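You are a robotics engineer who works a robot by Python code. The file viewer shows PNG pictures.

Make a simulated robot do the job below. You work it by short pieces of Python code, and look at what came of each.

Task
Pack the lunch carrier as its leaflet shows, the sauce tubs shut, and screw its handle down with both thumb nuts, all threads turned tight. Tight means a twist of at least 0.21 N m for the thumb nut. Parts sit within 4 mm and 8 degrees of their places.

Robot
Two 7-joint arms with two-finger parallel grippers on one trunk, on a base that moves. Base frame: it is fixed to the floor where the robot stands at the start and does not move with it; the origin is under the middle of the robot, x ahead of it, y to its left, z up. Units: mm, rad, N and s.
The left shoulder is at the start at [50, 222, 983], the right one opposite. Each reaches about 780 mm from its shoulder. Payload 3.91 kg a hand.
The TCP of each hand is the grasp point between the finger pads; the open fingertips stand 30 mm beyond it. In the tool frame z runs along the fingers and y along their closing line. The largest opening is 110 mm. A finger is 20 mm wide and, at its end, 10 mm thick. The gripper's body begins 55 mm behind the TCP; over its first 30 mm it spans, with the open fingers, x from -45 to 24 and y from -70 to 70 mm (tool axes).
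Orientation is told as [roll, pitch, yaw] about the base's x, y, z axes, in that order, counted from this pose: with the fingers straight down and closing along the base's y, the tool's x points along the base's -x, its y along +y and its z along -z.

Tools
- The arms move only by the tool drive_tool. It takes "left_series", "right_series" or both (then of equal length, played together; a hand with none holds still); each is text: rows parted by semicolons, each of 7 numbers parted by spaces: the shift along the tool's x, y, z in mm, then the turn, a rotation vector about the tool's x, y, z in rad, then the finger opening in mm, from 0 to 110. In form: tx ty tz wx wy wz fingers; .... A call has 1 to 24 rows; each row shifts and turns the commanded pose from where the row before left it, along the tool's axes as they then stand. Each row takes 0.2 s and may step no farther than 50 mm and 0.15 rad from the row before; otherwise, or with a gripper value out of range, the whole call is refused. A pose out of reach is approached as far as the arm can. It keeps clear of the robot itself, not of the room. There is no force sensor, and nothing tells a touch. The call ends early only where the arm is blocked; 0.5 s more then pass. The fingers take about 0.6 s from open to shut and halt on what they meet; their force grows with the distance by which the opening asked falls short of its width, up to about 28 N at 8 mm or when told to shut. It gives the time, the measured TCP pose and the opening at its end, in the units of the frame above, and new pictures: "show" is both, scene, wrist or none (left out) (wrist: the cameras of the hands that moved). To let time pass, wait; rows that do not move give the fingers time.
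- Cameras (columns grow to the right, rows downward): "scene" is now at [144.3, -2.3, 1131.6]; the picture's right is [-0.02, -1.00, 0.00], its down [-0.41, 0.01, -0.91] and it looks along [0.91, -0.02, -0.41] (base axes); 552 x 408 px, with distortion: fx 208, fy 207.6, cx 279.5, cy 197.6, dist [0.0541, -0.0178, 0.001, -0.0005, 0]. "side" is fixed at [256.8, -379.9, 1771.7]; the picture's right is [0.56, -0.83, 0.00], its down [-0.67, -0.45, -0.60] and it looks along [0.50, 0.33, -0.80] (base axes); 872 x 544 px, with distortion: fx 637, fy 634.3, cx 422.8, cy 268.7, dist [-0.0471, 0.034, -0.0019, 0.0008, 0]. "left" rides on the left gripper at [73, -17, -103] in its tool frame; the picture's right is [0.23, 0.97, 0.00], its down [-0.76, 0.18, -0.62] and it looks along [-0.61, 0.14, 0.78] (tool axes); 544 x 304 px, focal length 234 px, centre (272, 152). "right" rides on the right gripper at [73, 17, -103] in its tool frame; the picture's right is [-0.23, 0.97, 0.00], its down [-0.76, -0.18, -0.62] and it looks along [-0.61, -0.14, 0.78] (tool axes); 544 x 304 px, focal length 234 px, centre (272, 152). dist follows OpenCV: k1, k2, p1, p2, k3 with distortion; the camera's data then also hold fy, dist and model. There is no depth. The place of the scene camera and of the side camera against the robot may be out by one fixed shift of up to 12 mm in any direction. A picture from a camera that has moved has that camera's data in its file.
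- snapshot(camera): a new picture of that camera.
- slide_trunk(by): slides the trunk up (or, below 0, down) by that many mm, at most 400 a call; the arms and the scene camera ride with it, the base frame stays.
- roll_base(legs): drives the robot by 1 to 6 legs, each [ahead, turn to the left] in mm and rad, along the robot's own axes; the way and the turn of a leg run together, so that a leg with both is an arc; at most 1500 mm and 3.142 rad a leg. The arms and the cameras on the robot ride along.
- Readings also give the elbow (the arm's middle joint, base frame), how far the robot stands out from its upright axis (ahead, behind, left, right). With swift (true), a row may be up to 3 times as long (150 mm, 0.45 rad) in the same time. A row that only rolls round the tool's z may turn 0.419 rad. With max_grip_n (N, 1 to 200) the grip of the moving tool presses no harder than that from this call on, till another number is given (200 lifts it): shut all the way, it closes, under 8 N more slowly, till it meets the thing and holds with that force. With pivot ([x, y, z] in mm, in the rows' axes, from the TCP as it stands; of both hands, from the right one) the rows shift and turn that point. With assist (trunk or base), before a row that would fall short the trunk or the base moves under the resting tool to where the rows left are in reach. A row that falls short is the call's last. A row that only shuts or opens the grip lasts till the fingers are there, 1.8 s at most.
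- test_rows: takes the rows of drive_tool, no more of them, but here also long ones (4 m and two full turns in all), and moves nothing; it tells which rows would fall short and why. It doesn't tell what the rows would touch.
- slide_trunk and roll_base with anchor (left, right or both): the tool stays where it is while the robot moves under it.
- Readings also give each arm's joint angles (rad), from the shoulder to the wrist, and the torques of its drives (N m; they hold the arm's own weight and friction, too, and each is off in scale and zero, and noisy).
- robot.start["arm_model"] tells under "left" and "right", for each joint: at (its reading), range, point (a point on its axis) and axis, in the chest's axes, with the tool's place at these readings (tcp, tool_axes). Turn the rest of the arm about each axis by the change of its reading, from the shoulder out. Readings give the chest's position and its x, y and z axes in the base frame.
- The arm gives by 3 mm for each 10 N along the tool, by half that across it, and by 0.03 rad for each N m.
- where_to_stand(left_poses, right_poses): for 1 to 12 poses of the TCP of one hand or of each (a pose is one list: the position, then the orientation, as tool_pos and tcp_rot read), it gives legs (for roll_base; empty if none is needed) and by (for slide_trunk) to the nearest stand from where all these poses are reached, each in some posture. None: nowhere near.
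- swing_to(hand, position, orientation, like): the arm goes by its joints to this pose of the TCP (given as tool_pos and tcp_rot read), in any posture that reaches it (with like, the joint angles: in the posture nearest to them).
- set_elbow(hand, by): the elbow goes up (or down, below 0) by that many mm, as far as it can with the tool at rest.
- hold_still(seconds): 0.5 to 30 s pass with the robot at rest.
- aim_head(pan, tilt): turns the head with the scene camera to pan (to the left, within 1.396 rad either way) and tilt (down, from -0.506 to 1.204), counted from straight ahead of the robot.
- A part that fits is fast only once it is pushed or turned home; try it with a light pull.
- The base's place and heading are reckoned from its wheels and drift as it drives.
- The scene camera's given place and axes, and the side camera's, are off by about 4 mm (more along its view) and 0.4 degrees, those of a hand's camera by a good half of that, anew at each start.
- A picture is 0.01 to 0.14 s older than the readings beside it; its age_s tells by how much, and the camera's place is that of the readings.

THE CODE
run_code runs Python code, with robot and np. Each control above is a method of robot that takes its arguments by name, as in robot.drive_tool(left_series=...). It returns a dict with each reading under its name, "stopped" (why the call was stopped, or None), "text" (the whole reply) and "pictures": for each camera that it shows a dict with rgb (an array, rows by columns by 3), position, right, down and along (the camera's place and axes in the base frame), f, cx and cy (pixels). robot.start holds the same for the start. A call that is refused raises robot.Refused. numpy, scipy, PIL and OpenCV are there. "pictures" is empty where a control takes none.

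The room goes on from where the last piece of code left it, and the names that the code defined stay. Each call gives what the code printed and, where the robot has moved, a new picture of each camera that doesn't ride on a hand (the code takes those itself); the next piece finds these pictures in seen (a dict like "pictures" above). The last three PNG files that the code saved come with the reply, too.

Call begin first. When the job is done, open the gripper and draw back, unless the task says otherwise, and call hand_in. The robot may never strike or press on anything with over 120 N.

Request:
begin()

```text
The code runs in /workdir/runs/start0.
time_s: 0.0
left_tool_pos: [361.9, 243.2, 1138.1]
left_tcp_rot: [0.0, -0.003, 0.001]
left_finger_gap: 109.8
left_joint angles: [-0.244, 2.552, 0.764, 1.445, 2.519, -1.873, 0.555]
left_joint torques: [7.84, 3.42, 3.02, -3.66, 0.05, -0.03, 0.04]
left_elbow: [126.9, 376.8, 1224.9]
right_tool_pos: [429.7, -132.4, 1073.4]
right_tcp_rot: [-0.001, 0.0, 0.001]
right_finger_gap: 110.0
right_joint angles: [2.143, 0.478, -1.471, 1.36, -1.112, 2.011, -2.129]
right_joint torques: [11.26, -0.04, 4.75, -1.79, 0.07, 0.02, -0.04]
right_elbow: [279.6, -340.0, 1134.2]
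trunk travel left (down, up): [-225.0, 257.0]
robot x, y, heading: [-0.4, -0.9, 0.001]
stands out: [477.0, 293.0, 451.0, 407.0]
chest position: [-0.3, 0.1, 983.3]
chest axes: [[1.0, 0.0, 0.0], [0.0, 1.0, 0.0], [0.0, 0.0, 1.0]]
head pan, tilt: [-0.023, 0.426]
at 0 s; pictures: scene, side
```

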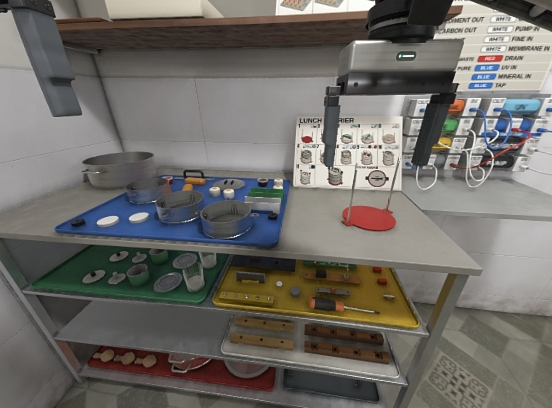

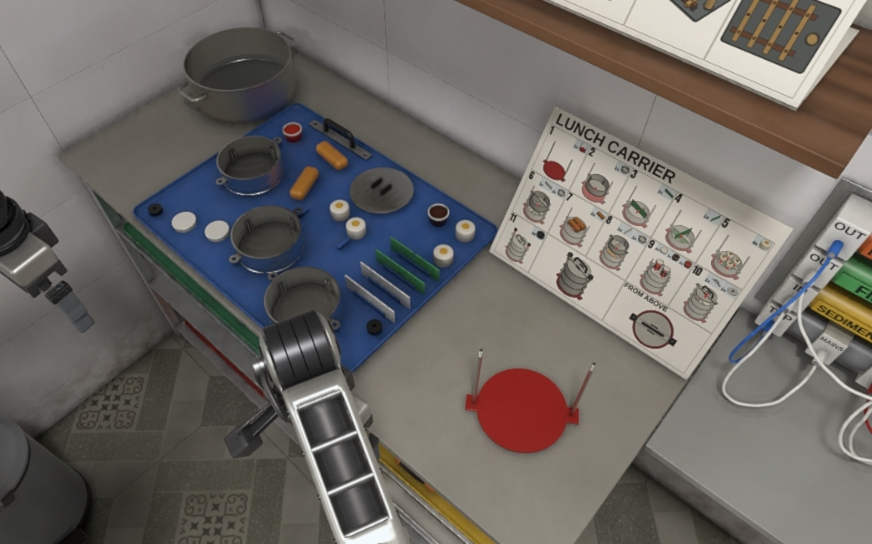

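```python
import json, time
from PIL import Image
print({k:v for k,v in robot.start.items() if k not in ('pictures',)})
for k,p in robot.start['pictures'].items():
    print(k,{a:(b if a!='rgb' else b.shape) for a,b in p.items()})
def crop(p,box,s,name):
    im=Image.fromarray(p['rgb'] if isinstance(p,dict) else p).crop(box)
    im=im.resize((int(im.width*s),int(im.height*s)),Image.LANCZOS); im.save(name)
P=robot.start['pictures']
crop(P['side'],(480,90,800,390),4,'a.png')
crop(P['side'],(120,80,520,390),3.5,'b.png')
```

```text
{'stopped': None, 'text': 'time_s: 0.0\nleft_tool_pos: [361.9, 243.2, 1138.1]\nleft_tcp_rot: [0.0, -0.003, 0.001]\nleft_finger_gap: 109.8\nleft_joint angles: [-0.244, 2.552, 0.764, 1.445, 2.519, -1.873, 0.555]\nleft_joint torques: [7.84, 3.42, 3.02, -3.66, 0.05, -0.03, 0.04]\nleft_elbow: [126.9, 376.8, 1224.9]\nright_tool_pos: [429.7, -132.4, 1073.4]\nright_tcp_rot: [-0.001, 0.0, 0.001]\nright_finger_gap: 110.0\nright_joint angles: [2.143, 0.478, -1.471, 1.36, -1.112, 2.011, -2.129]\nright_joint torques: [11.26, -0.04, 4.75, -1.79, 0.07, 0.02, -0.04]\nright_elbow: [279.6, -340.0, 1134.2]\ntrunk travel left (down, up): [-225.0, 257.0]\nrobot x, y, heading: [-0.4, -0.9, 0.001]\nstands out: [477.0, 293.0, 451.0, 407.0]\nchest position: [-0.3, 0.1, 983.3]\nchest axes: [[1.0, 0.0, 0.0], [0.0, 1.0, 0.0], [0.0, 0.0, 1.0]]\nhead pan, tilt: [-0.023, 0.426]', 'time_s': 0.0, 'left_tool_pos': [361.9, 243.2, 1138.1], 'left_tcp_rot': [0.0, -0.003, 0.001], 'left_finger_gap': 109.8, 'left_joint angles': [-0.244, 2.552, 0.764, 1.445, 2.519, -1.873, 0.555], 'left_joint torques': [7.84, 3.42, 3.02, -3.66, 0.05, -0.03, 0.04], 'left_elbow': [126.9, 376.8, 1224.9], 'right_tool_pos': [429.7, -132.4, 1073.4], 'right_tcp_rot': [-0.001, 0.0, 0.001], 'right_finger_gap': 110.0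, 'right_joint angles': [2.143, 0.478, -1.471, 1.36, -1.112, 2.011, -2.129], 'right_joint torques': [11.26, -0.04, 4.75, -1.79, 0.07, 0.02, -0.04], 'right_elbow': [279.6, -340.0, 1134.2], 'trunk travel left (down, up)': [-225.0, 257.0], 'robot x, y, heading': [-0.4, -0.9, 0.001], 'stands out': [477.0, 293.0, 451.0, 407.0], 'chest position': [-0.3, 0.1, 983.3], 'chest axes': [[1.0, 0.0, 0.0], [0.0, 1.0, 0.0], [0.0, 0.0, 1.0]], 'head pan, tilt': [-0.023, 0.426], 'arm_model': {'left': {'at': [-0.24435, 2.55185, 0.76515, 1.44513, 2.51799, -1.87344, 0.55432], 'range': [[-1.15192, 2.96706], [-0.40143, 2.56563], [-2.56563, 2.56563], [0.03491, 2.51327], [-2.86234, 2.86234], [-2.00713, 2.00713], [-3.00197, 3.00197]], 'point': [[50.0, 157.8, 0.0], [50.0, 222.2, 0.0], [68.0, 271.9, 72.0], [125.7, 376.2, 244.0], [202.5, 342.5, 287.0], [361.6, 244.3, 345.5], [361.6, 244.3, 290.5]], 'axis': [[0.0, -1.0, 0.0], [0.9703, 0.0, -0.242], [-0.2011, -0.5562, -0.8064], [0.575, 0.5994, -0.5568], [-0.812, 0.5014, -0.2988], [-0.5253, -0.8509, -0.0006], [-0.0009, -0.0002, 1.0]], 'slides': [False, False, False, False, False, False, False], 'tcp': [361.7, 244.3, 155.5], 'tool_axes': [[-1.0, -0.0013, -0.0009], [-0.0013, 1.0, 0.0002], [0.0009, 0.0002, -1.0]]}, 'right': {'at': [2.14396, 0.47752, -1.47096, 1.35979, -1.11108, 2.00992, -2.12843], 'range': [[-1.15192, 2.96706], [-0.40143, 2.56563], [-2.56563, 2.56563], [0.03491, 2.51327], [-2.86234, 2.86234], [-2.00713, 2.00713], [-3.00197, 3.00197]], 'point': [[50.0, -157.8, 0.0], [50.0, -222.2, 0.0], [116.6, -263.3, 43.0], [278.7, -341.3, 150.0], [336.0, -283.3, 197.2], [429.8, -132.9, 280.5], [429.9, -132.9, 225.5]], 'axis': [[0.0, -1.0, 0.0], [0.5423, 0.0, -0.8402], [0.7462, -0.4596, 0.4816], [-0.5781, -0.0885, 0.8111], [0.4791, 0.7679, 0.4253], [-0.8484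, 0.5293, 0.0], [0.0, 0.0001, -1.0]], 'slides': [False, False, False, False, False, False, False], 'tcp': [429.9, -132.9, 90.5], 'tool_axes': [[-1.0, 0.0001, 0.0], [0.0001, 1.0, 0.0001], [0.0, 0.0001, -1.0]]}}}
scene {'position': array([ 144.3,   -2.3, 1131.6]), 'right': array([-0.0228, -0.9997,  0.    ]), 'down': array([-0.4124,  0.0094, -0.911 ]), 'along': array([ 0.9107, -0.0207, -0.4125]), 'f': 208.0, 'cx': 279.5, 'cy': 197.6, 'fy': 207.6, 'dist': array([ 0.0541, -0.0178,  0.001 , -0.0005,  0.    ]), 'model': 'radial', 'age_s': 0.031, 'rgb': (408, 552, 3)}
right {'position': array([ 356.9, -116.4, 1176.7]), 'right': array([ 2.264e-01,  9.740e-01, -1.000e-04]), 'down': array([ 0.7616, -0.1769,  0.6234]), 'along': array([ 0.6072, -0.1412, -0.7818]), 'f': 234.4, 'cx': 272.0, 'cy': 152.0, 'age_s': 0.031, 'rgb': (304, 544, 3)}
left {'position': array([ 289.5,  227. , 1241.5]), 'right': array([-2.299e-01,  9.732e-01, -7.000e-04]), 'down': array([0.7613, 0.1802, 0.6228]), 'along': array([ 0.6063,  0.1427, -0.7824]), 'f': 234.4, 'cx': 272.0, 'cy': 152.0, 'age_s': 0.055, 'rgb': (304, 544, 3)}
side {'position': array([ 256.8, -379.9, 1771.7]), 'right': array([ 0.5558, -0.8313,  0.    ]), 'down': array([-0.6667, -0.4458, -0.5973]), 'along': array([ 0.4965,  0.332 , -0.802 ]), 'f': 637.0, 'cx': 422.8, 'cy': 268.7, 'fy': 634.3, 'dist': array([-0.0471,  0.034 , -0.0019,  0.0008,  0.    ]), 'model': 'radial', 'age_s': 0.08, 'rgb': (544, 872, 3)}
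at 0 s; pictures: a.png, b.png
```

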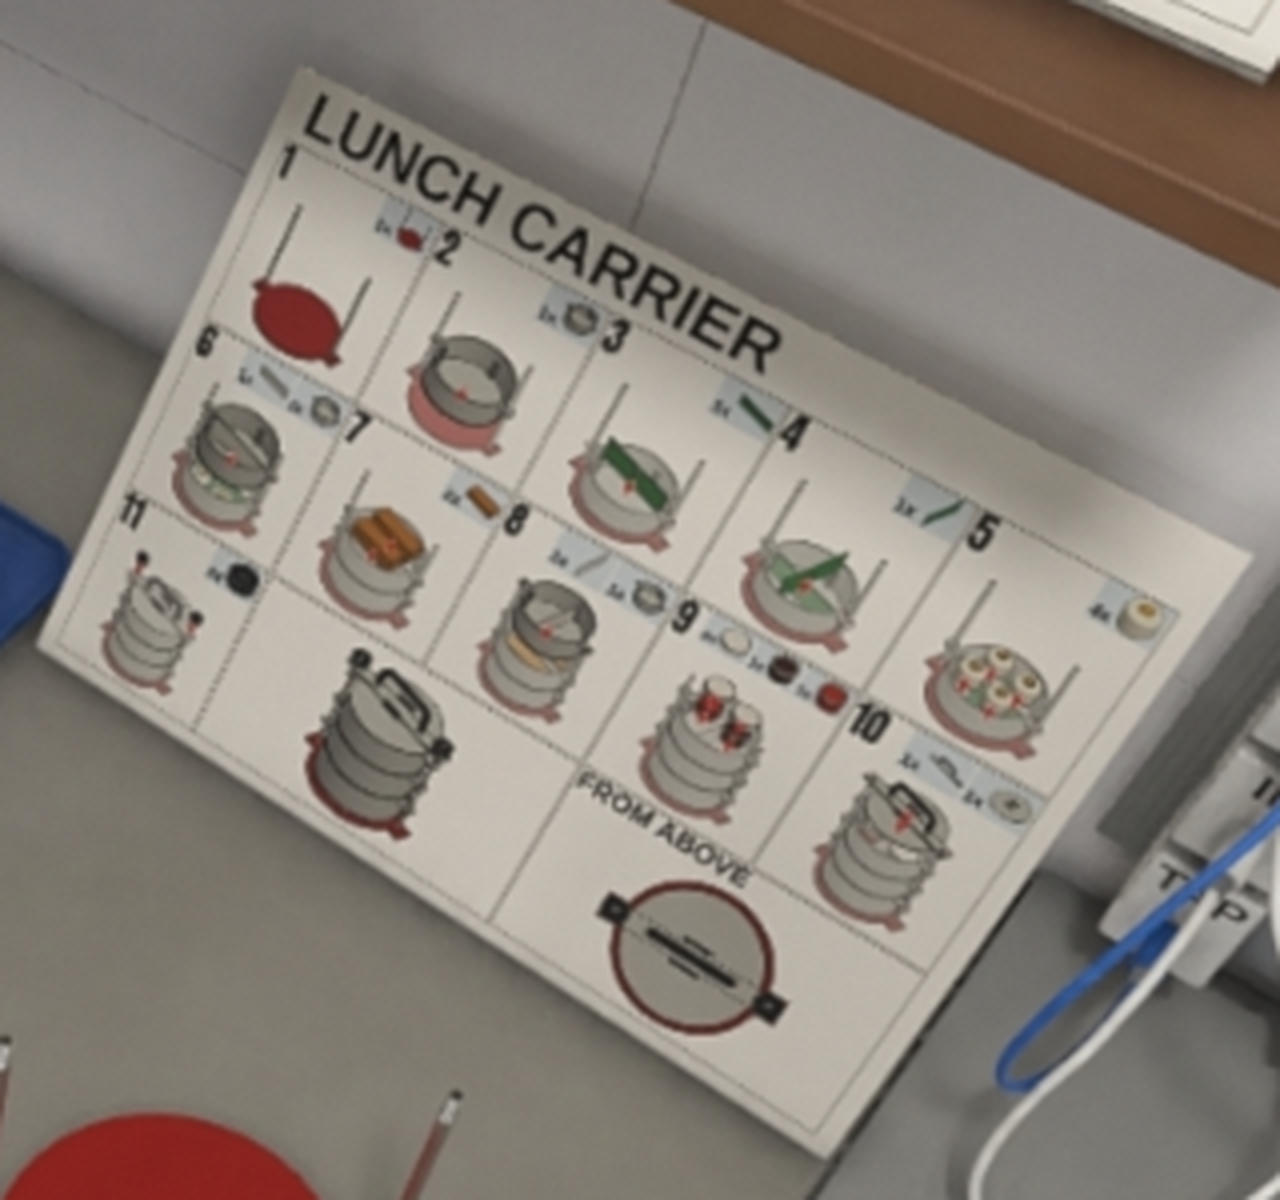

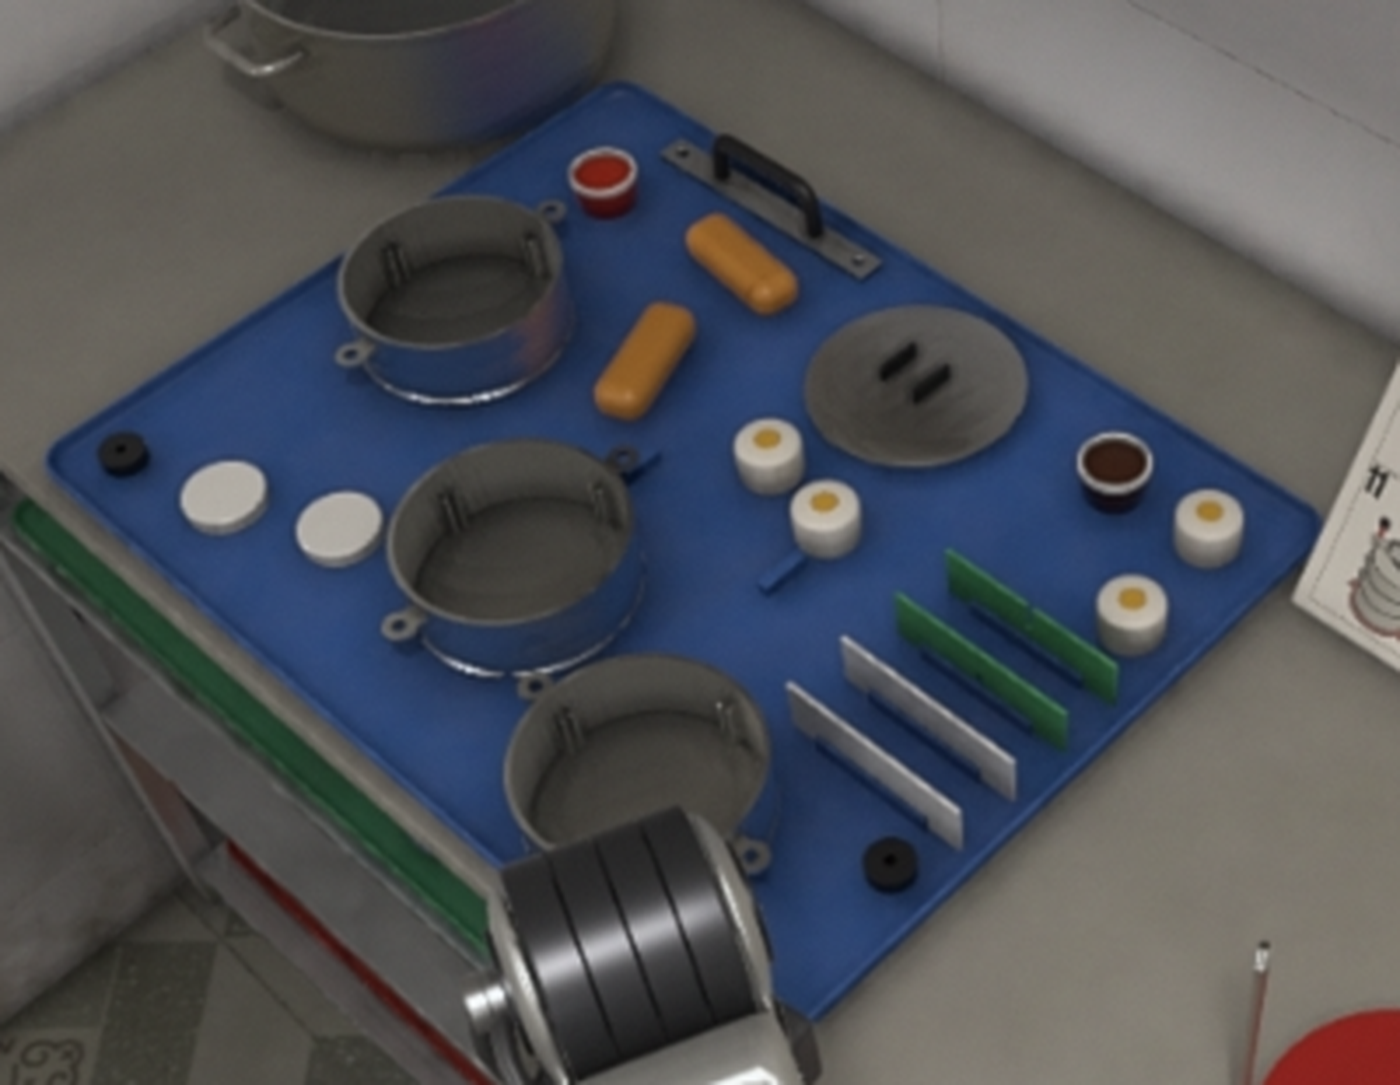

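```python
import cv2
from scipy.spatial.transform import Rotation as Rot
def ray(p,u,v):
    fy=p.get('fy',p['f'])
    if 'dist' in p:
        K=np.array([[p['f'],0,p['cx']],[0,fy,p['cy']],[0,0,1]])
        x,y=cv2.undistortPoints(np.array([[[u,v]]],float),K,np.array(p['dist'],float))[0,0]
    else: x,y=(u-p['cx'])/p['f'],(v-p['cy'])/fy
    d=np.array(p['along'])+x*np.array(p['right'])+y*np.array(p['down'])
    return np.array(p['position'],float),d/np.linalg.norm(d)
def onz(p,u,v,z):
    o,d=ray(p,u,v); return o+d*(z-o[2])/d[2]
def proj(p,X):
    X=np.atleast_2d(np.array(X,float))-p['position']
    x=X@p['right']/(X@p['along']); y=X@p['down']/(X@p['along'])
    if 'dist' in p:
        k1,k2,p1,p2,k3=p['dist']; r2=x*x+y*y; g=1+k1*r2+k2*r2*r2+k3*r2**3
        x,y=x*g+2*p1*x*y+p2*(r2+2*x*x), y*g+p1*(r2+2*y*y)+2*p2*x*y
    return np.stack([x*p['f']+p['cx'],y*p.get('fy',p['f'])+p['cy']],-1)
def tri(obs):
    A=np.zeros((3,3));b=np.zeros(3);rs=[]
    for p,u,v in obs:
        o,d=ray(p,u,v);M=np.eye(3)-np.outer(d,d);A+=M;b+=M@o;rs.append((o,M))
    X=np.linalg.solve(A,b)
    return X,[round(float(np.linalg.norm(M@(X-o))),1) for o,M in rs]
np.set_printoptions(precision=2,suppress=True,linewidth=150)
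def save(p,name,s=2):
    a=p['rgb'] if isinstance(p,dict) else p
    crop(a,(0,0,a.shape[1],a.shape[0]),s,name)
save(P['right'],'a.png',2.5);save(P['left'],'b.png',2.5);save(P['scene'],'c.png',2.5)
S,C=P['side'],P['scene']
for n,a,b in [('base',(521,410),(369,218)),('rodR',(594,364),(398,157)),('rodL',(481,350),(357,166)),('nut1',(155,208),(78,221)),('nut2',(374,325),(273,215)),('lid1',(184,221),(108,220)),('leafBL',(490,252),(292,187)),('leafBR',(686,379),(402,191)),('leafTL',(556,107),(296,117))]:
    print(n,tri([(S,*a),(C,*b)]))
```

```text
base (array([ 693.72, -279.6 ,  816.77]), [7.1, 7.1])
rodR (array([ 730.83, -347.85,  991.55]), [4.1, 4.1])
rodL (array([ 665.27, -207.89,  986.57]), [6.2, 6.2])
nut1 (array([667.74, 538.55, 830.44]), [0.7, 0.7])
nut2 (array([689.45,   8.1 , 830.14]), [4.0, 4.0])
lid1 (array([677.8 , 468.45, 826.11]), [0.3, 0.3])
leafBL (array([952.1 , -70.8 , 815.16]), [2.4, 2.4])
leafBR (array([ 887.55, -482.72,  823.81]), [9.0, 9.0])
leafTL (array([1091.96,  -92.06, 1078.34]), [2.0, 2.0])
at 0 s; pictures: a.png, b.png, c.png
```

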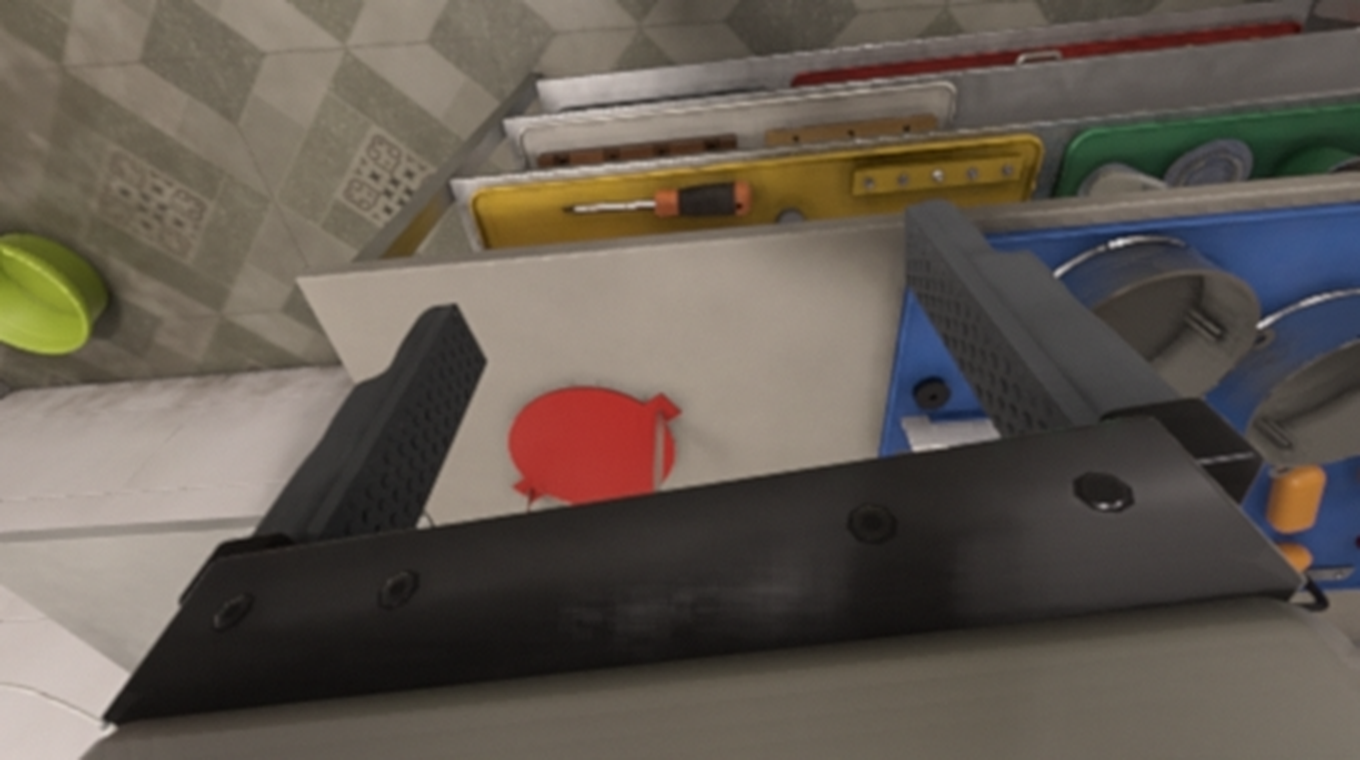

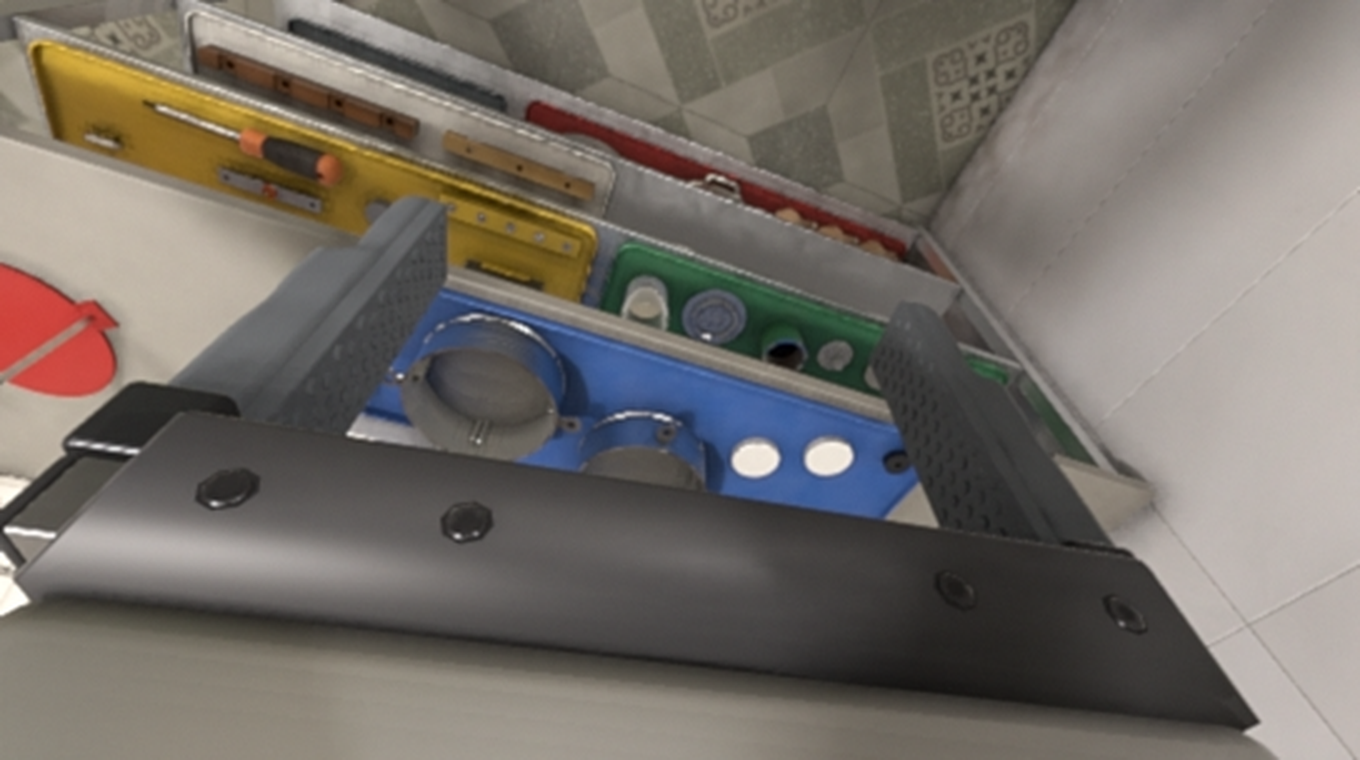

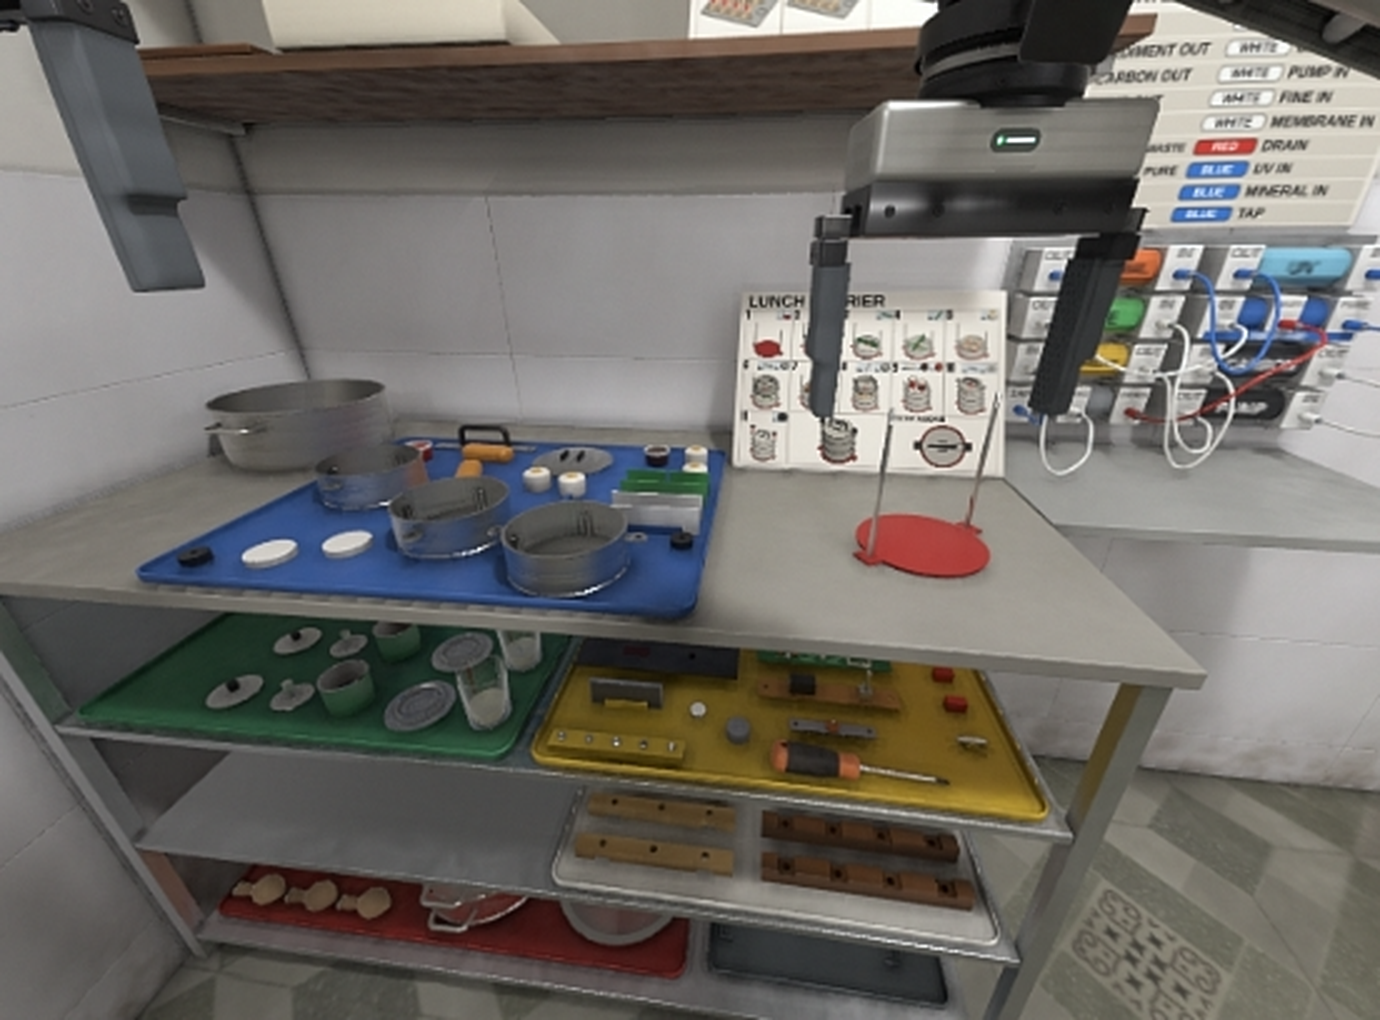

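```python
Z=820
for n,uv,z in [('tableFL',(61,154),Z),('tableBL',(262,28),Z),('tableFR?',(550,543),Z),('table front',(480,540),Z),('trayFL',(135,211),Z+8),('trayBL',(298,103),Z+8),('trayBR',(497,228),Z+8),('trayFR',(352,372),Z+8),
  ('tinA',(249,157),Z+55),('tinB',(267,231),Z+55),('tinC',(302,297),Z+55),('lid',(382,190),Z+8),('handle',(340,139),Z+8),('tubR',(292,129),Z+30),('tubB',(438,213),Z+30),
  ('roll1',(331,154),Z+20),('roll2',(304,182),Z+20),('egg1',(339,207),Z+35),('egg2',(356,225),Z+35),('egg3',(465,228),Z+35),('egg4',(443,251),Z+35),
  ('g1a',(391,237),Z+45),('g1b',(439,270),Z+45),('g2a',(376,250),Z+45),('g2b',(425,283),Z+45),('w1a',(361,262),Z+45),('w1b',(410,297),Z+45),('w2a',(345,275),Z+45),('w2b',(395,311),Z+45),
  ('nut1',(155,208),Z+15),('nut2',(374,325),Z+15),('cap1',(184,221),Z+10),('cap2',(217,231),Z+10),('base',(521,410),Z+4),('rodLfoot',(474,402),Z+8),('rodRfoot',(572,415),Z+8),('pot',(238,57),Z+100)]:
    print(n,onz(S,*uv,z))
for n,uv in [('FR',(1205/2.5,675/2.5)),('F left',(0,587/2.5)),('BR',(1003/2.5,478/2.5))]:
    print(n,onz(C,*uv,Z))
# shelf front edge: intersect planes
def plane(p,a,b):
    o,d1=ray(p,*a);_,d2=ray(p,*b);n=np.cross(d1,d2);n/=np.linalg.norm(n);return n,n@o
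n1,c1=plane(S,(457,0),(839,177)); n2,c2=plane(C,(150/2.5,77/2.5),(900/2.5,50/2.5))
for y in (-500,-200,0,300,600):
    xz=np.linalg.solve([[n1[0],n1[2]],[n2[0],n2[2]]],[c1-n1[1]*y,c2-n2[1]*y]);print('shelf',y,xz)
r=robot.aim_head(pan=0.9,tilt=0.7);save(r['pictures']['scene'],'a.png',2)
r=robot.aim_head(pan=0.0,tilt=1.1);save(r['pictures']['scene'],'b.png',2)
r=robot.aim_head(pan=-0.9,tilt=0.7);save(r['pictures']['scene'],'c.png',2)
r=robot.aim_head(pan=0.0,tilt=0.5)
```

```text
tableFL [666.32 844.97 820.  ]
tableBL [1267.81  803.78  820.  ]
tableFR? [ 540.44 -407.3   820.  ]
table front [ 489.03 -322.33  820.  ]
trayFL [640.55 569.42 828.  ]
trayBL [1078.25  515.49  828.  ]
trayBR [1003.22  -53.99  828.  ]
trayFR [598.41 -10.8  828.  ]
tinA [851.52 442.35 875.  ]
tinB [724.51 278.19 875.  ]
tinC [647.38 128.7  875.  ]
lid [961.6  191.36 828.  ]
handle [1035.18  358.23  828.  ]
tubR [984.66 447.88 850.  ]
tubB [955.61  52.09 850.  ]
roll1 [977.83 335.56 840.  ]
roll2 [882.71 329.56 840.  ]
egg1 [858.4  217.65 855.  ]
egg2 [840.08 162.24 855.  ]
egg3 [948.32 -13.15 855.  ]
egg4 [878.63  -8.62 855.  ]
g1a [846.35  84.85 865.  ]
g1b [831.67 -30.03 865.  ]
g2a [806.22  89.68 865.  ]
g2b [794.27 -25.13 865.  ]
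w1a [769.09  95.73 865.  ]
w1b [755.27 -20.12 865.  ]
w2a [730.26 101.75 865.  ]
w2b [717.47 -15.27 865.  ]
nut1 [665.58 535.01 835.  ]
nut2 [689.07  10.23 835.  ]
cap1 [676.02 465.33 830.  ]
cap2 [693.79 392.36 830.  ]
base [ 695.67 -274.93  824.  ]
rodLfoot [ 664.29 -205.99  828.  ]
rodRfoot [ 730.94 -346.91  828.  ]
pot [1046.82  646.43  920.  ]
FR [ 470.01 -417.66  820.  ]
F left [621.78 694.3  820.  ]
BR [ 881.86 -486.22  820.  ]
shelf -500 [ 840.71 1334.86]
shelf -200 [ 879.9  1333.53]
shelf 0 [ 906.03 1332.64]
shelf 300 [ 945.23 1331.31]
shelf 600 [ 984.42 1329.98]
at 6 s; pictures: scene, side, a.png, b.png, c.png
```

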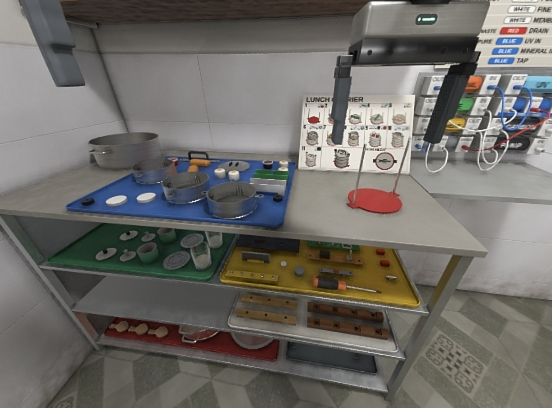

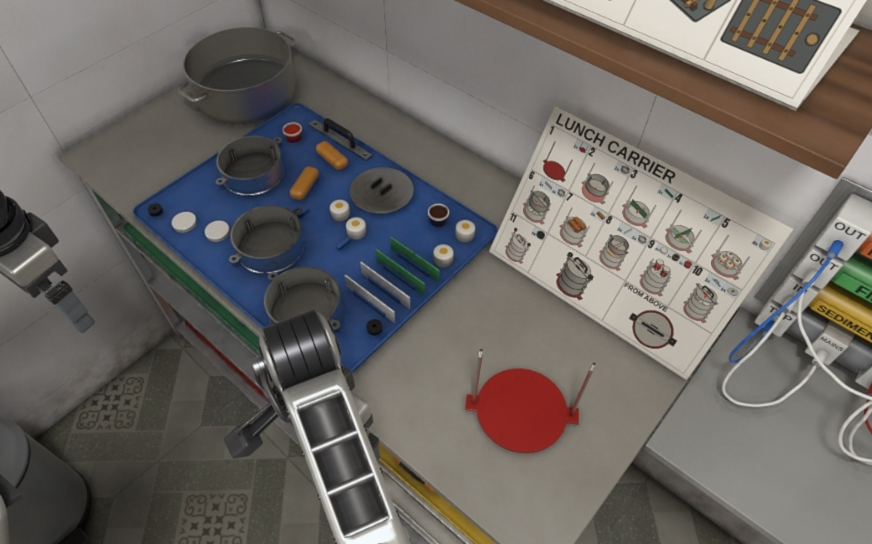

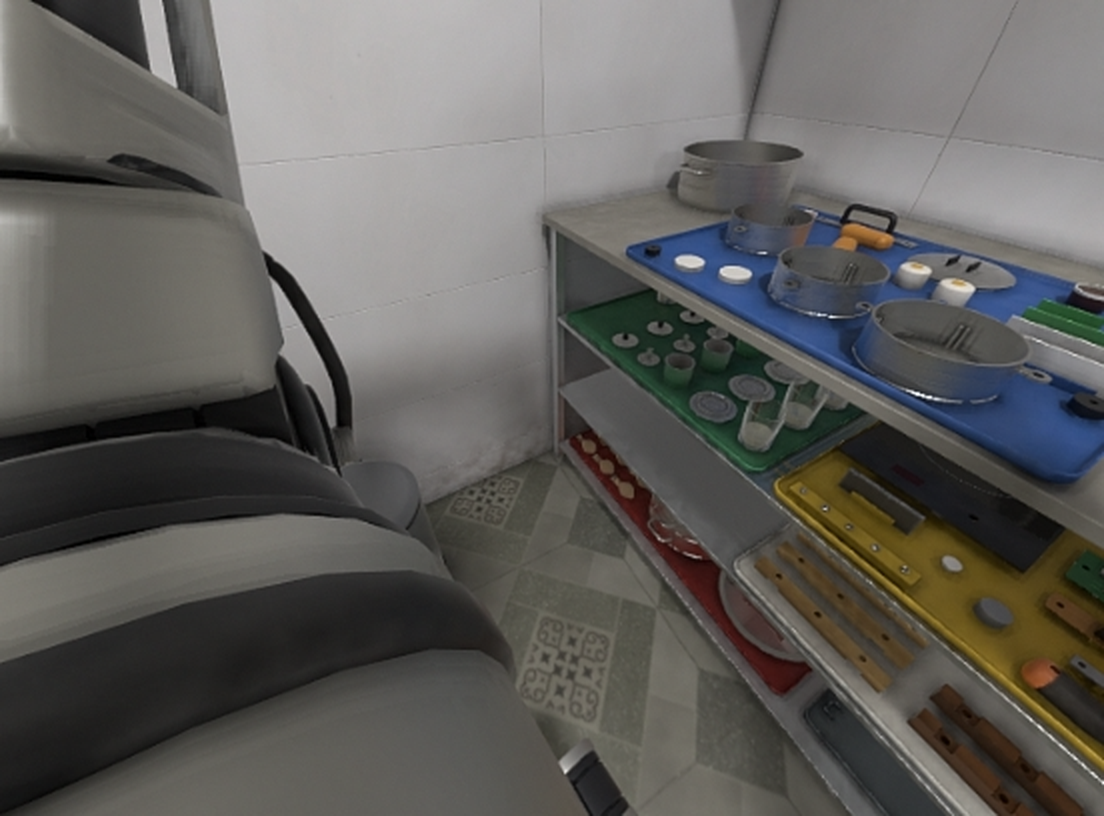

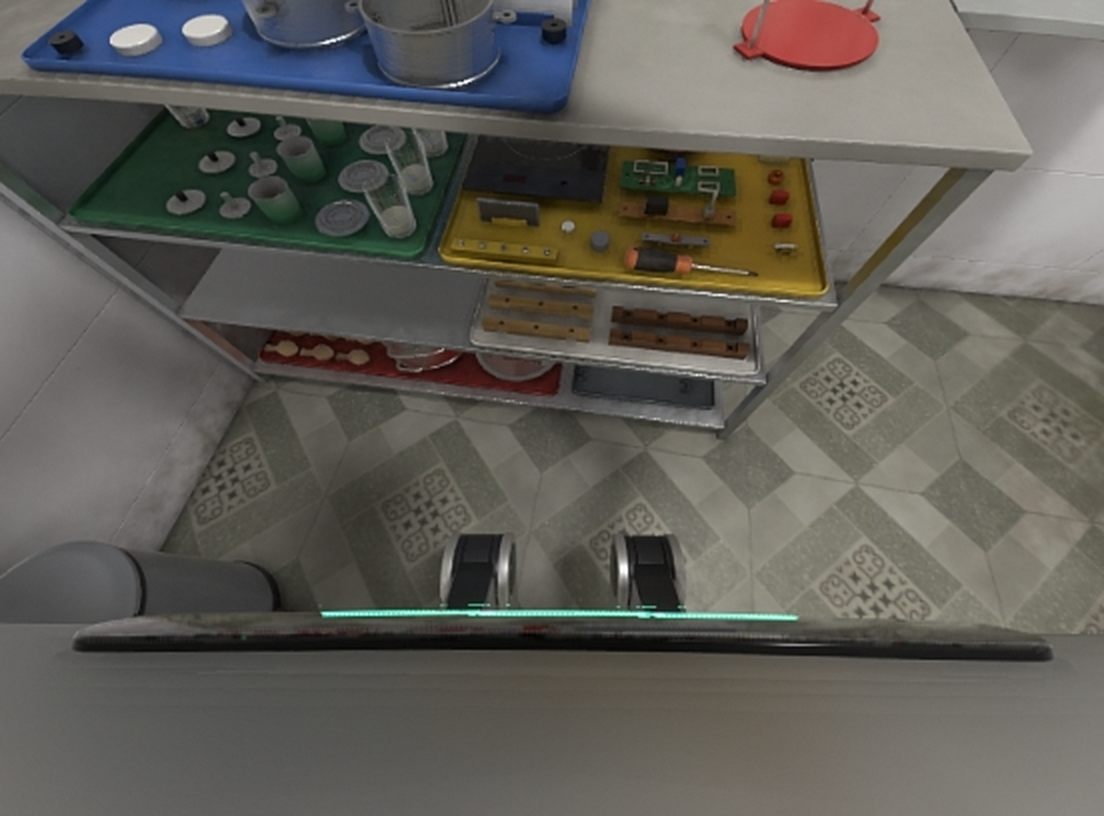

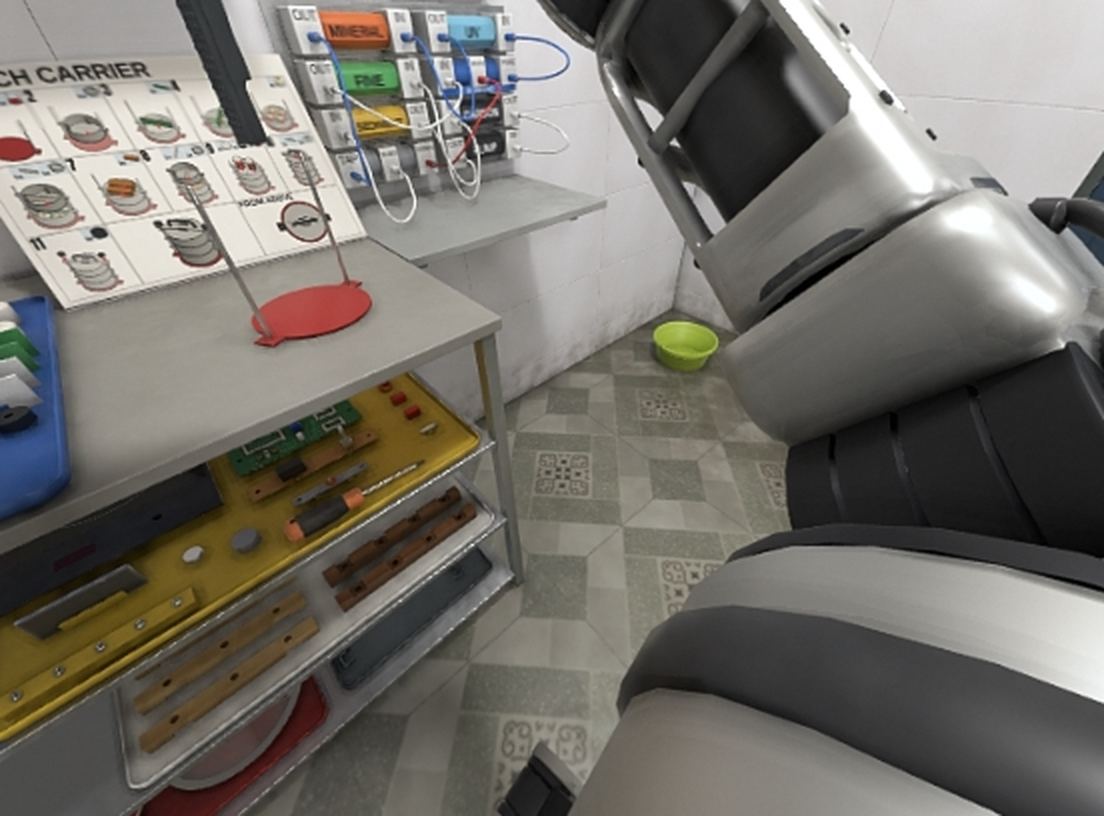

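```python
AM=robot.start['arm_model']
R0=np.diag([-1.,1,-1])
def rpy2R(a): return Rot.from_euler('xyz',a).as_matrix()@R0
def R2rpy(R): return Rot.from_matrix(R@R0).as_euler('xyz')
def rv(v): return Rot.from_rotvec(v).as_matrix()
def Rz(a): return rv([0,0,a])
def fk(h,q,full=False):
    m=AM[h];R=np.eye(3);t=np.zeros(3);pts=[];axs=[]
    for i in range(7):
        a=np.array(m['axis'][i]);a=a/np.linalg.norm(a);p=np.array(m['point'][i])
        pts.append(R@p+t);axs.append(R@a)
        Ri=rv(a*(q[i]-m['at'][i]));t=R@(p-Ri@p)+t;R=R@Ri
    T=R@np.array(m['tcp'])+t;U,_,Vt=np.linalg.svd(R@np.array(m['tool_axes']).T);RT=U@Vt
    return (T,RT,np.array(pts),np.array(axs)) if full else (T,RT)
for h in ('left','right'):
    T,RT,pts,axs=fk(h,[0]*7,True);print(h,T,RT,pts,axs,sep='\n')
r=robot.aim_head(pan=0.0,tilt=1.1);p=r['pictures']['scene'];print({k:v for k,v in p.items() if k!='rgb'})
for z in (0,50,100):
    print(z,onz(p,240,267,z),onz(p,325,267,z),'leg',onz(p,362,218,z),onz(p,130,189,z),'bin',onz(p,138,295,z))
crop(p,(180,180,400,330),5,'a.png')
r=robot.aim_head(pan=0.0,tilt=0.5)
print(robot.where_to_stand(left_poses=[[1035,358,860,0,0,0]]))
```

```text
left
[  49.85  222.18 -775.64]
[[-1. -0. -0.]
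 [-0.  1. -0.]
 [ 0. -0. -1.]]
[[  50.    157.8     0.  ]
 [  50.    222.2     0.  ]
 [  50.04  222.17  -89.32]
 [  70.01  222.24 -297.63]
 [  50.01  222.22 -389.73]
 [  49.95  222.25 -585.64]
 [  49.9   222.22 -640.64]]
[[ 0. -1.  0.]
 [ 1.  0. -0.]
 [ 0.  0.  1.]
 [ 0. -1.  0.]
 [ 0.  0.  1.]
 [ 0. -1.  0.]
 [ 0.  0.  1.]]
right
[  50.07 -222.33 -775.55]
[[-1. -0.  0.]
 [-0.  1. -0.]
 [-0. -0. -1.]]
[[  50.   -157.8     0.  ]
 [  50.   -222.2     0.  ]
 [  50.01 -222.27  -89.3 ]
 [  70.1  -222.27 -297.64]
 [  50.1  -222.31 -389.7 ]
 [  50.1  -222.37 -585.55]
 [  50.05 -222.29 -640.55]]
[[ 0. -1.  0.]
 [-1.  0. -0.]
 [-0. -0. -1.]
 [-0. -1.  0.]
 [ 0. -0. -1.]
 [ 0. -1.  0.]
 [ 0. -0. -1.]]
{'position': array([ 109.3,   -0. , 1070.9]), 'right': array([ 0., -1.,  0.]), 'down': array([-0.89, -0.  , -0.46]), 'along': array([ 0.46,  0.  , -0.89]), 'f': 208.0, 'cx': 279.5, 'cy': 197.6, 'fy': 207.6, 'dist': array([ 0.05, -0.02,  0.  , -0.  ,  0.  ]), 'model': 'radial', 'age_s': 0.046}
0 [274.46 193.7    0.  ] [ 274.57 -223.12    0.  ] leg [ 532.17 -450.8     0.  ] [713.86 863.11   0.  ] bin [158.29 644.74   0.  ]
50 [266.75 184.66  50.  ] [ 266.85 -212.7    50.  ] leg [ 512.43 -429.75   50.  ] [685.63 822.81  50.  ] bin [156.01 614.64  50.  ]
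100 [259.04 175.62 100.  ] [ 259.13 -202.28  100.  ] leg [ 492.68 -408.71  100.  ] [657.4  782.52 100.  ] bin [153.72 584.54 100.  ]
{'stopped': None, 'text': 'legs: None\nby: None', 'legs': None, 'by': None, 'pictures': {}}
at 9 s; pictures: scene, side, a.png
```

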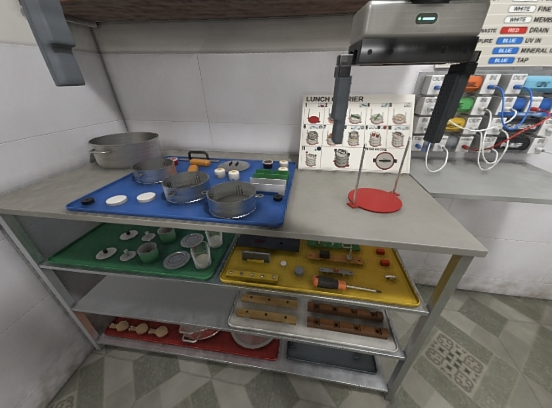

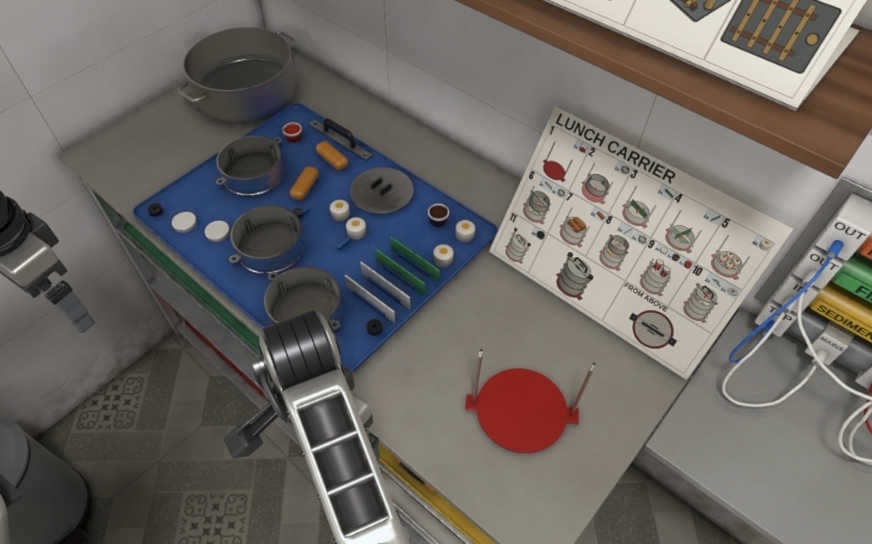

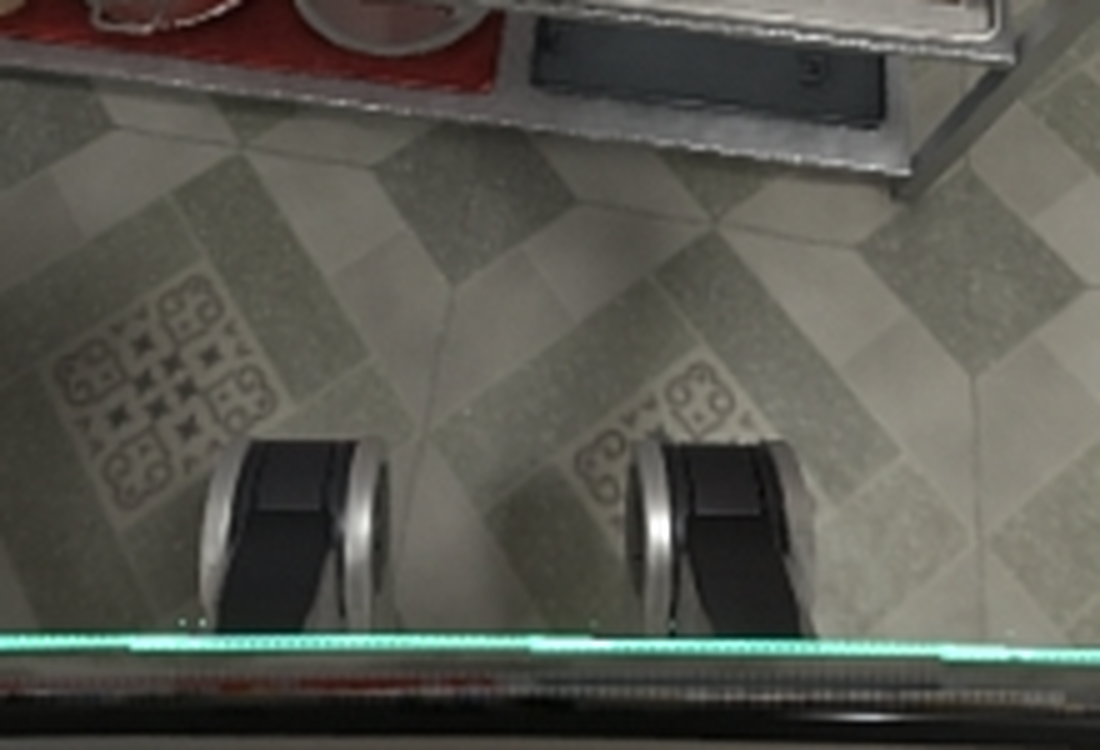

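```python
ST=dict(robot.start)
def upd(r):
    for k,v in r.items():
        if k not in('pictures',): ST[k]=v
    return r
def pose(h): return np.array(ST[h+'_tool_pos'],float),rpy2R(ST[h+'_tcp_rot'])
def chest(): return np.array(ST['chest position'],float),np.array(ST['chest axes'],float).T
TA=-0.135
def uv(X): return Rz(-TA)@np.array(X,float)
def xy(U): return Rz(TA)@np.array(U,float)
for nm,P_ in [('tinC',[647,129,880]),('tinA',[851,442,880]),('egg3',[948,-13,860]),('lid',[962,191,860]),('tubR',[985,448,860]),('handle',[1035,358,870])]:
    for pit in (0,-0.3,-0.6):
        for yaw in (0,):
            w=robot.where_to_stand(left_poses=[P_+[0,pit,yaw]])
            print(nm,pit,w['legs'],w['by'])
print(rpy2R([0,-0.3,0]))
```

```text
tinC 0 [[150.0, 0.0]] 0.0
tinC -0.3 [[0.0, -0.785], [106.1, 0.0], [0.0, 0.785]] 0.0
tinC -0.6 [[75.0, 0.0]] 0.0
tinA 0 [[0.0, 0.785], [318.2, 0.0], [0.0, -1.309]] 100.0
tinA -0.3 [[0.0, 0.785], [318.2, 0.0], [0.0, -1.047]] 0.0
tinA -0.6 [[0.0, 0.785], [318.2, 0.0], [0.0, -0.785]] 0.0
egg3 0 [[0.0, -0.321], [237.2, 0.0], [0.0, -0.726]] 0.0
egg3 -0.3 [[225.0, 0.0], [0.0, -1.047]] 0.0
egg3 -0.6 [[0.0, -0.588], [270.4, 0.0], [0.0, 0.065]] 0.0
lid 0 [[0.0, 0.321], [237.2, 0.0], [0.0, -1.368]] 0.0
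lid -0.3 [[0.0, 0.321], [237.2, 0.0], [0.0, -1.368]] 0.0
lid -0.6 [[225.0, 0.0], [0.0, -0.524]] 0.0
tubR 0 None None
tubR -0.3 [[0.0, 0.785], [318.2, 0.0], [0.0, -1.833]] 0.0
tubR -0.6 [[0.0, 0.785], [318.2, 0.0], [0.0, -1.833]] 0.0
handle 0 None None
handle -0.3 [[0.0, 0.785], [318.2, 0.0], [0.0, -1.833]] 0.0
handle -0.6 [[0.0, 0.785], [318.2, 0.0], [0.0, -1.833]] 0.0
[[-0.96  0.    0.3 ]
 [ 0.    1.    0.  ]
 [-0.3   0.   -0.96]]
at 9 s; pictures: scene, side
```

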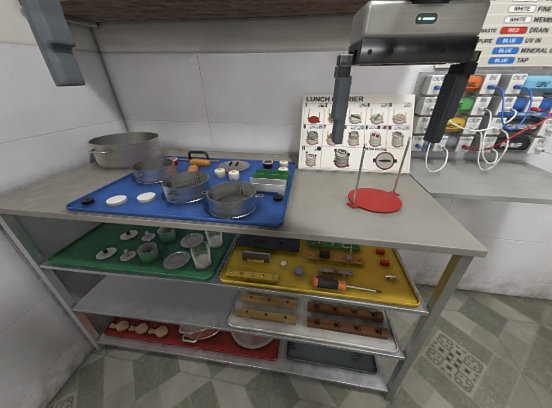

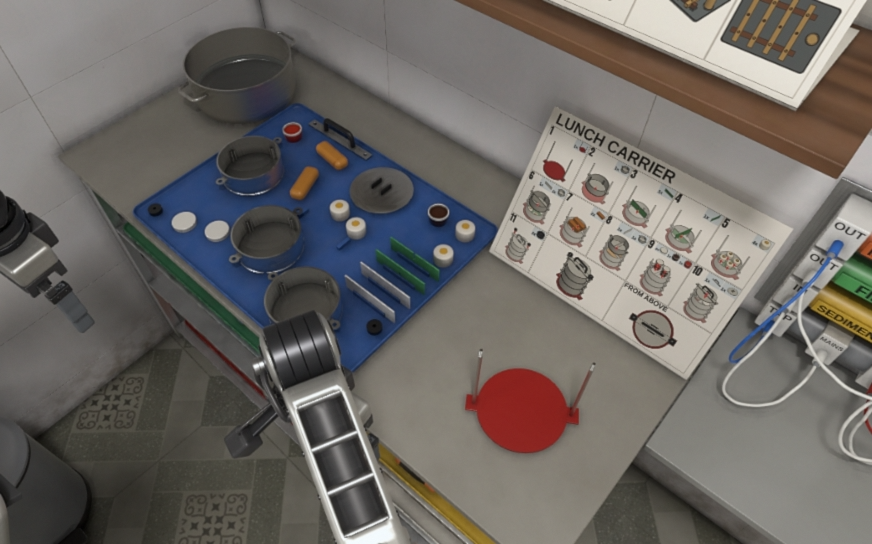

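```python
GAP={'left':110.,'right':110.}
def rows_for(p0,Ra,wps,gap0,mm=40,rad=0.12):
    """wps: list of (pos,R,gap)"""
    rows=[];p=np.array(p0,float);R=Ra.copy();g=gap0
    for wp in wps:
        p1,R1,g1=wp[:3]
        p1=p if p1 is None else np.array(p1,float);R1=R if R1 is None else R1;g1=g if g1 is None else g1
        m_=wp[3] if len(wp)>3 else mm
        w=Rot.from_matrix(R.T@R1).as_rotvec()
        n=max(1,int(np.ceil(np.linalg.norm(p1-p)/m_-1e-6)),int(np.ceil(np.linalg.norm(w)/rad-1e-6)))
        for i in range(n):
            Ri=R@rv(w*i/n);t=Ri.T@((p1-p)/n)
            rows.append(list(t)+list(w/n)+[g1])
        p,R,g=p1,R1,g1
    return rows
def fmt(rows): return '; '.join(' '.join('%.4f'%x if 3<=i<6 else '%.3f'%x for i,x in enumerate(r)) for r in rows)
def brief(h):
    print(h,'pos',ST[h+'_tool_pos'],'rot',ST[h+'_tcp_rot'],'gap',ST[h+'_finger_gap'],'q',ST[h+'_joint angles'],'elb',ST[h+'_elbow'],'chest z',ST['chest position'][2],'stopped',ST['stopped'])
def send(h,rows,**kw):
    r=None
    for i in range(0,len(rows),24):
        r=upd(robot.drive_tool(**{h+'_series':fmt(rows[i:i+24])},**kw))
        GAP[h]=rows[min(i+23,len(rows)-1)][6]
        if r['stopped']:
            print('STOPPED',r['stopped']);break
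    return r
def path(h,wps,mm=40,rad=0.12,quiet=False,**kw):
    p,R=pose(h);r=send(h,rows_for(p,R,wps,GAP[h],mm,rad),**kw)
    if not quiet: brief(h)
    return r
def move(h,p=None,R=None,g=None,**kw): return path(h,[(p,R,g)],**kw)
def test(h,wps):
    p,R=pose(h);rows=rows_for(p,R,wps,GAP[h],1e9,1.0)
    return robot.test_rows(**{h+'_series':fmt(rows)})['text']
def snap(c):
    r=robot.snapshot(camera=c);return r['pictures'][c]
print(test('right',[([400,-170,1073],rpy2R([0,0.5,0]),None)]))
r=move('right',[400,-170,1073],rpy2R([0,0.5,0]));print(r['text'])
p=snap('right');save(p,'a.png',2.5)
```

```text
every row is in reach
right pos [401.1, -169.2, 1073.1] rot [0.008, 0.478, -0.001] gap 110.0 q [2.578, 0.223, -2.566, 1.164, -0.251, 2.009, -2.679] elb [220.9, -278.1, 1218.4] chest z 983.2 stopped None
time_s: 10.8
left_tool_pos: [361.8, 243.3, 1138.2]
left_tcp_rot: [0.0, -0.003, 0.001]
left_finger_gap: 109.8
left_joint angles: [-0.244, 2.552, 0.764, 1.445, 2.519, -1.874, 0.555]
left_joint torques: [8.03, 3.05, 3.12, -3.53, 0.04, 0.02, 0.05]
left_elbow: [126.9, 376.8, 1224.9]
right_tool_pos: [401.1, -169.2, 1073.1]
right_tcp_rot: [0.008, 0.478, -0.001]
right_finger_gap: 110.0
right_joint angles: [2.578, 0.223, -2.566, 1.164, -0.251, 2.009, -2.679]
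right_joint torques: [10.28, 0.01, 2.56, -4.02, 0.14, 0.41, 0.0]
right_elbow: [220.9, -278.1, 1218.4]
right joints allow a turn about the tool's z of: [5.585, -0.349]
trunk travel left (down, up): [-225.0, 257.0]
robot x, y, heading: [-0.4, -0.9, 0.001]
stands out: [544.0, 293.0, 451.0, 347.0]
chest position: [-0.4, 0.2, 983.2]
chest axes: [[1.0, 0.0, 0.0002], [0.0, 1.0, -0.0002], [-0.0002, 0.0002, 1.0]]
head pan, tilt: [0.0, 0.501]
at 11 s; pictures: scene, side, a.png
```

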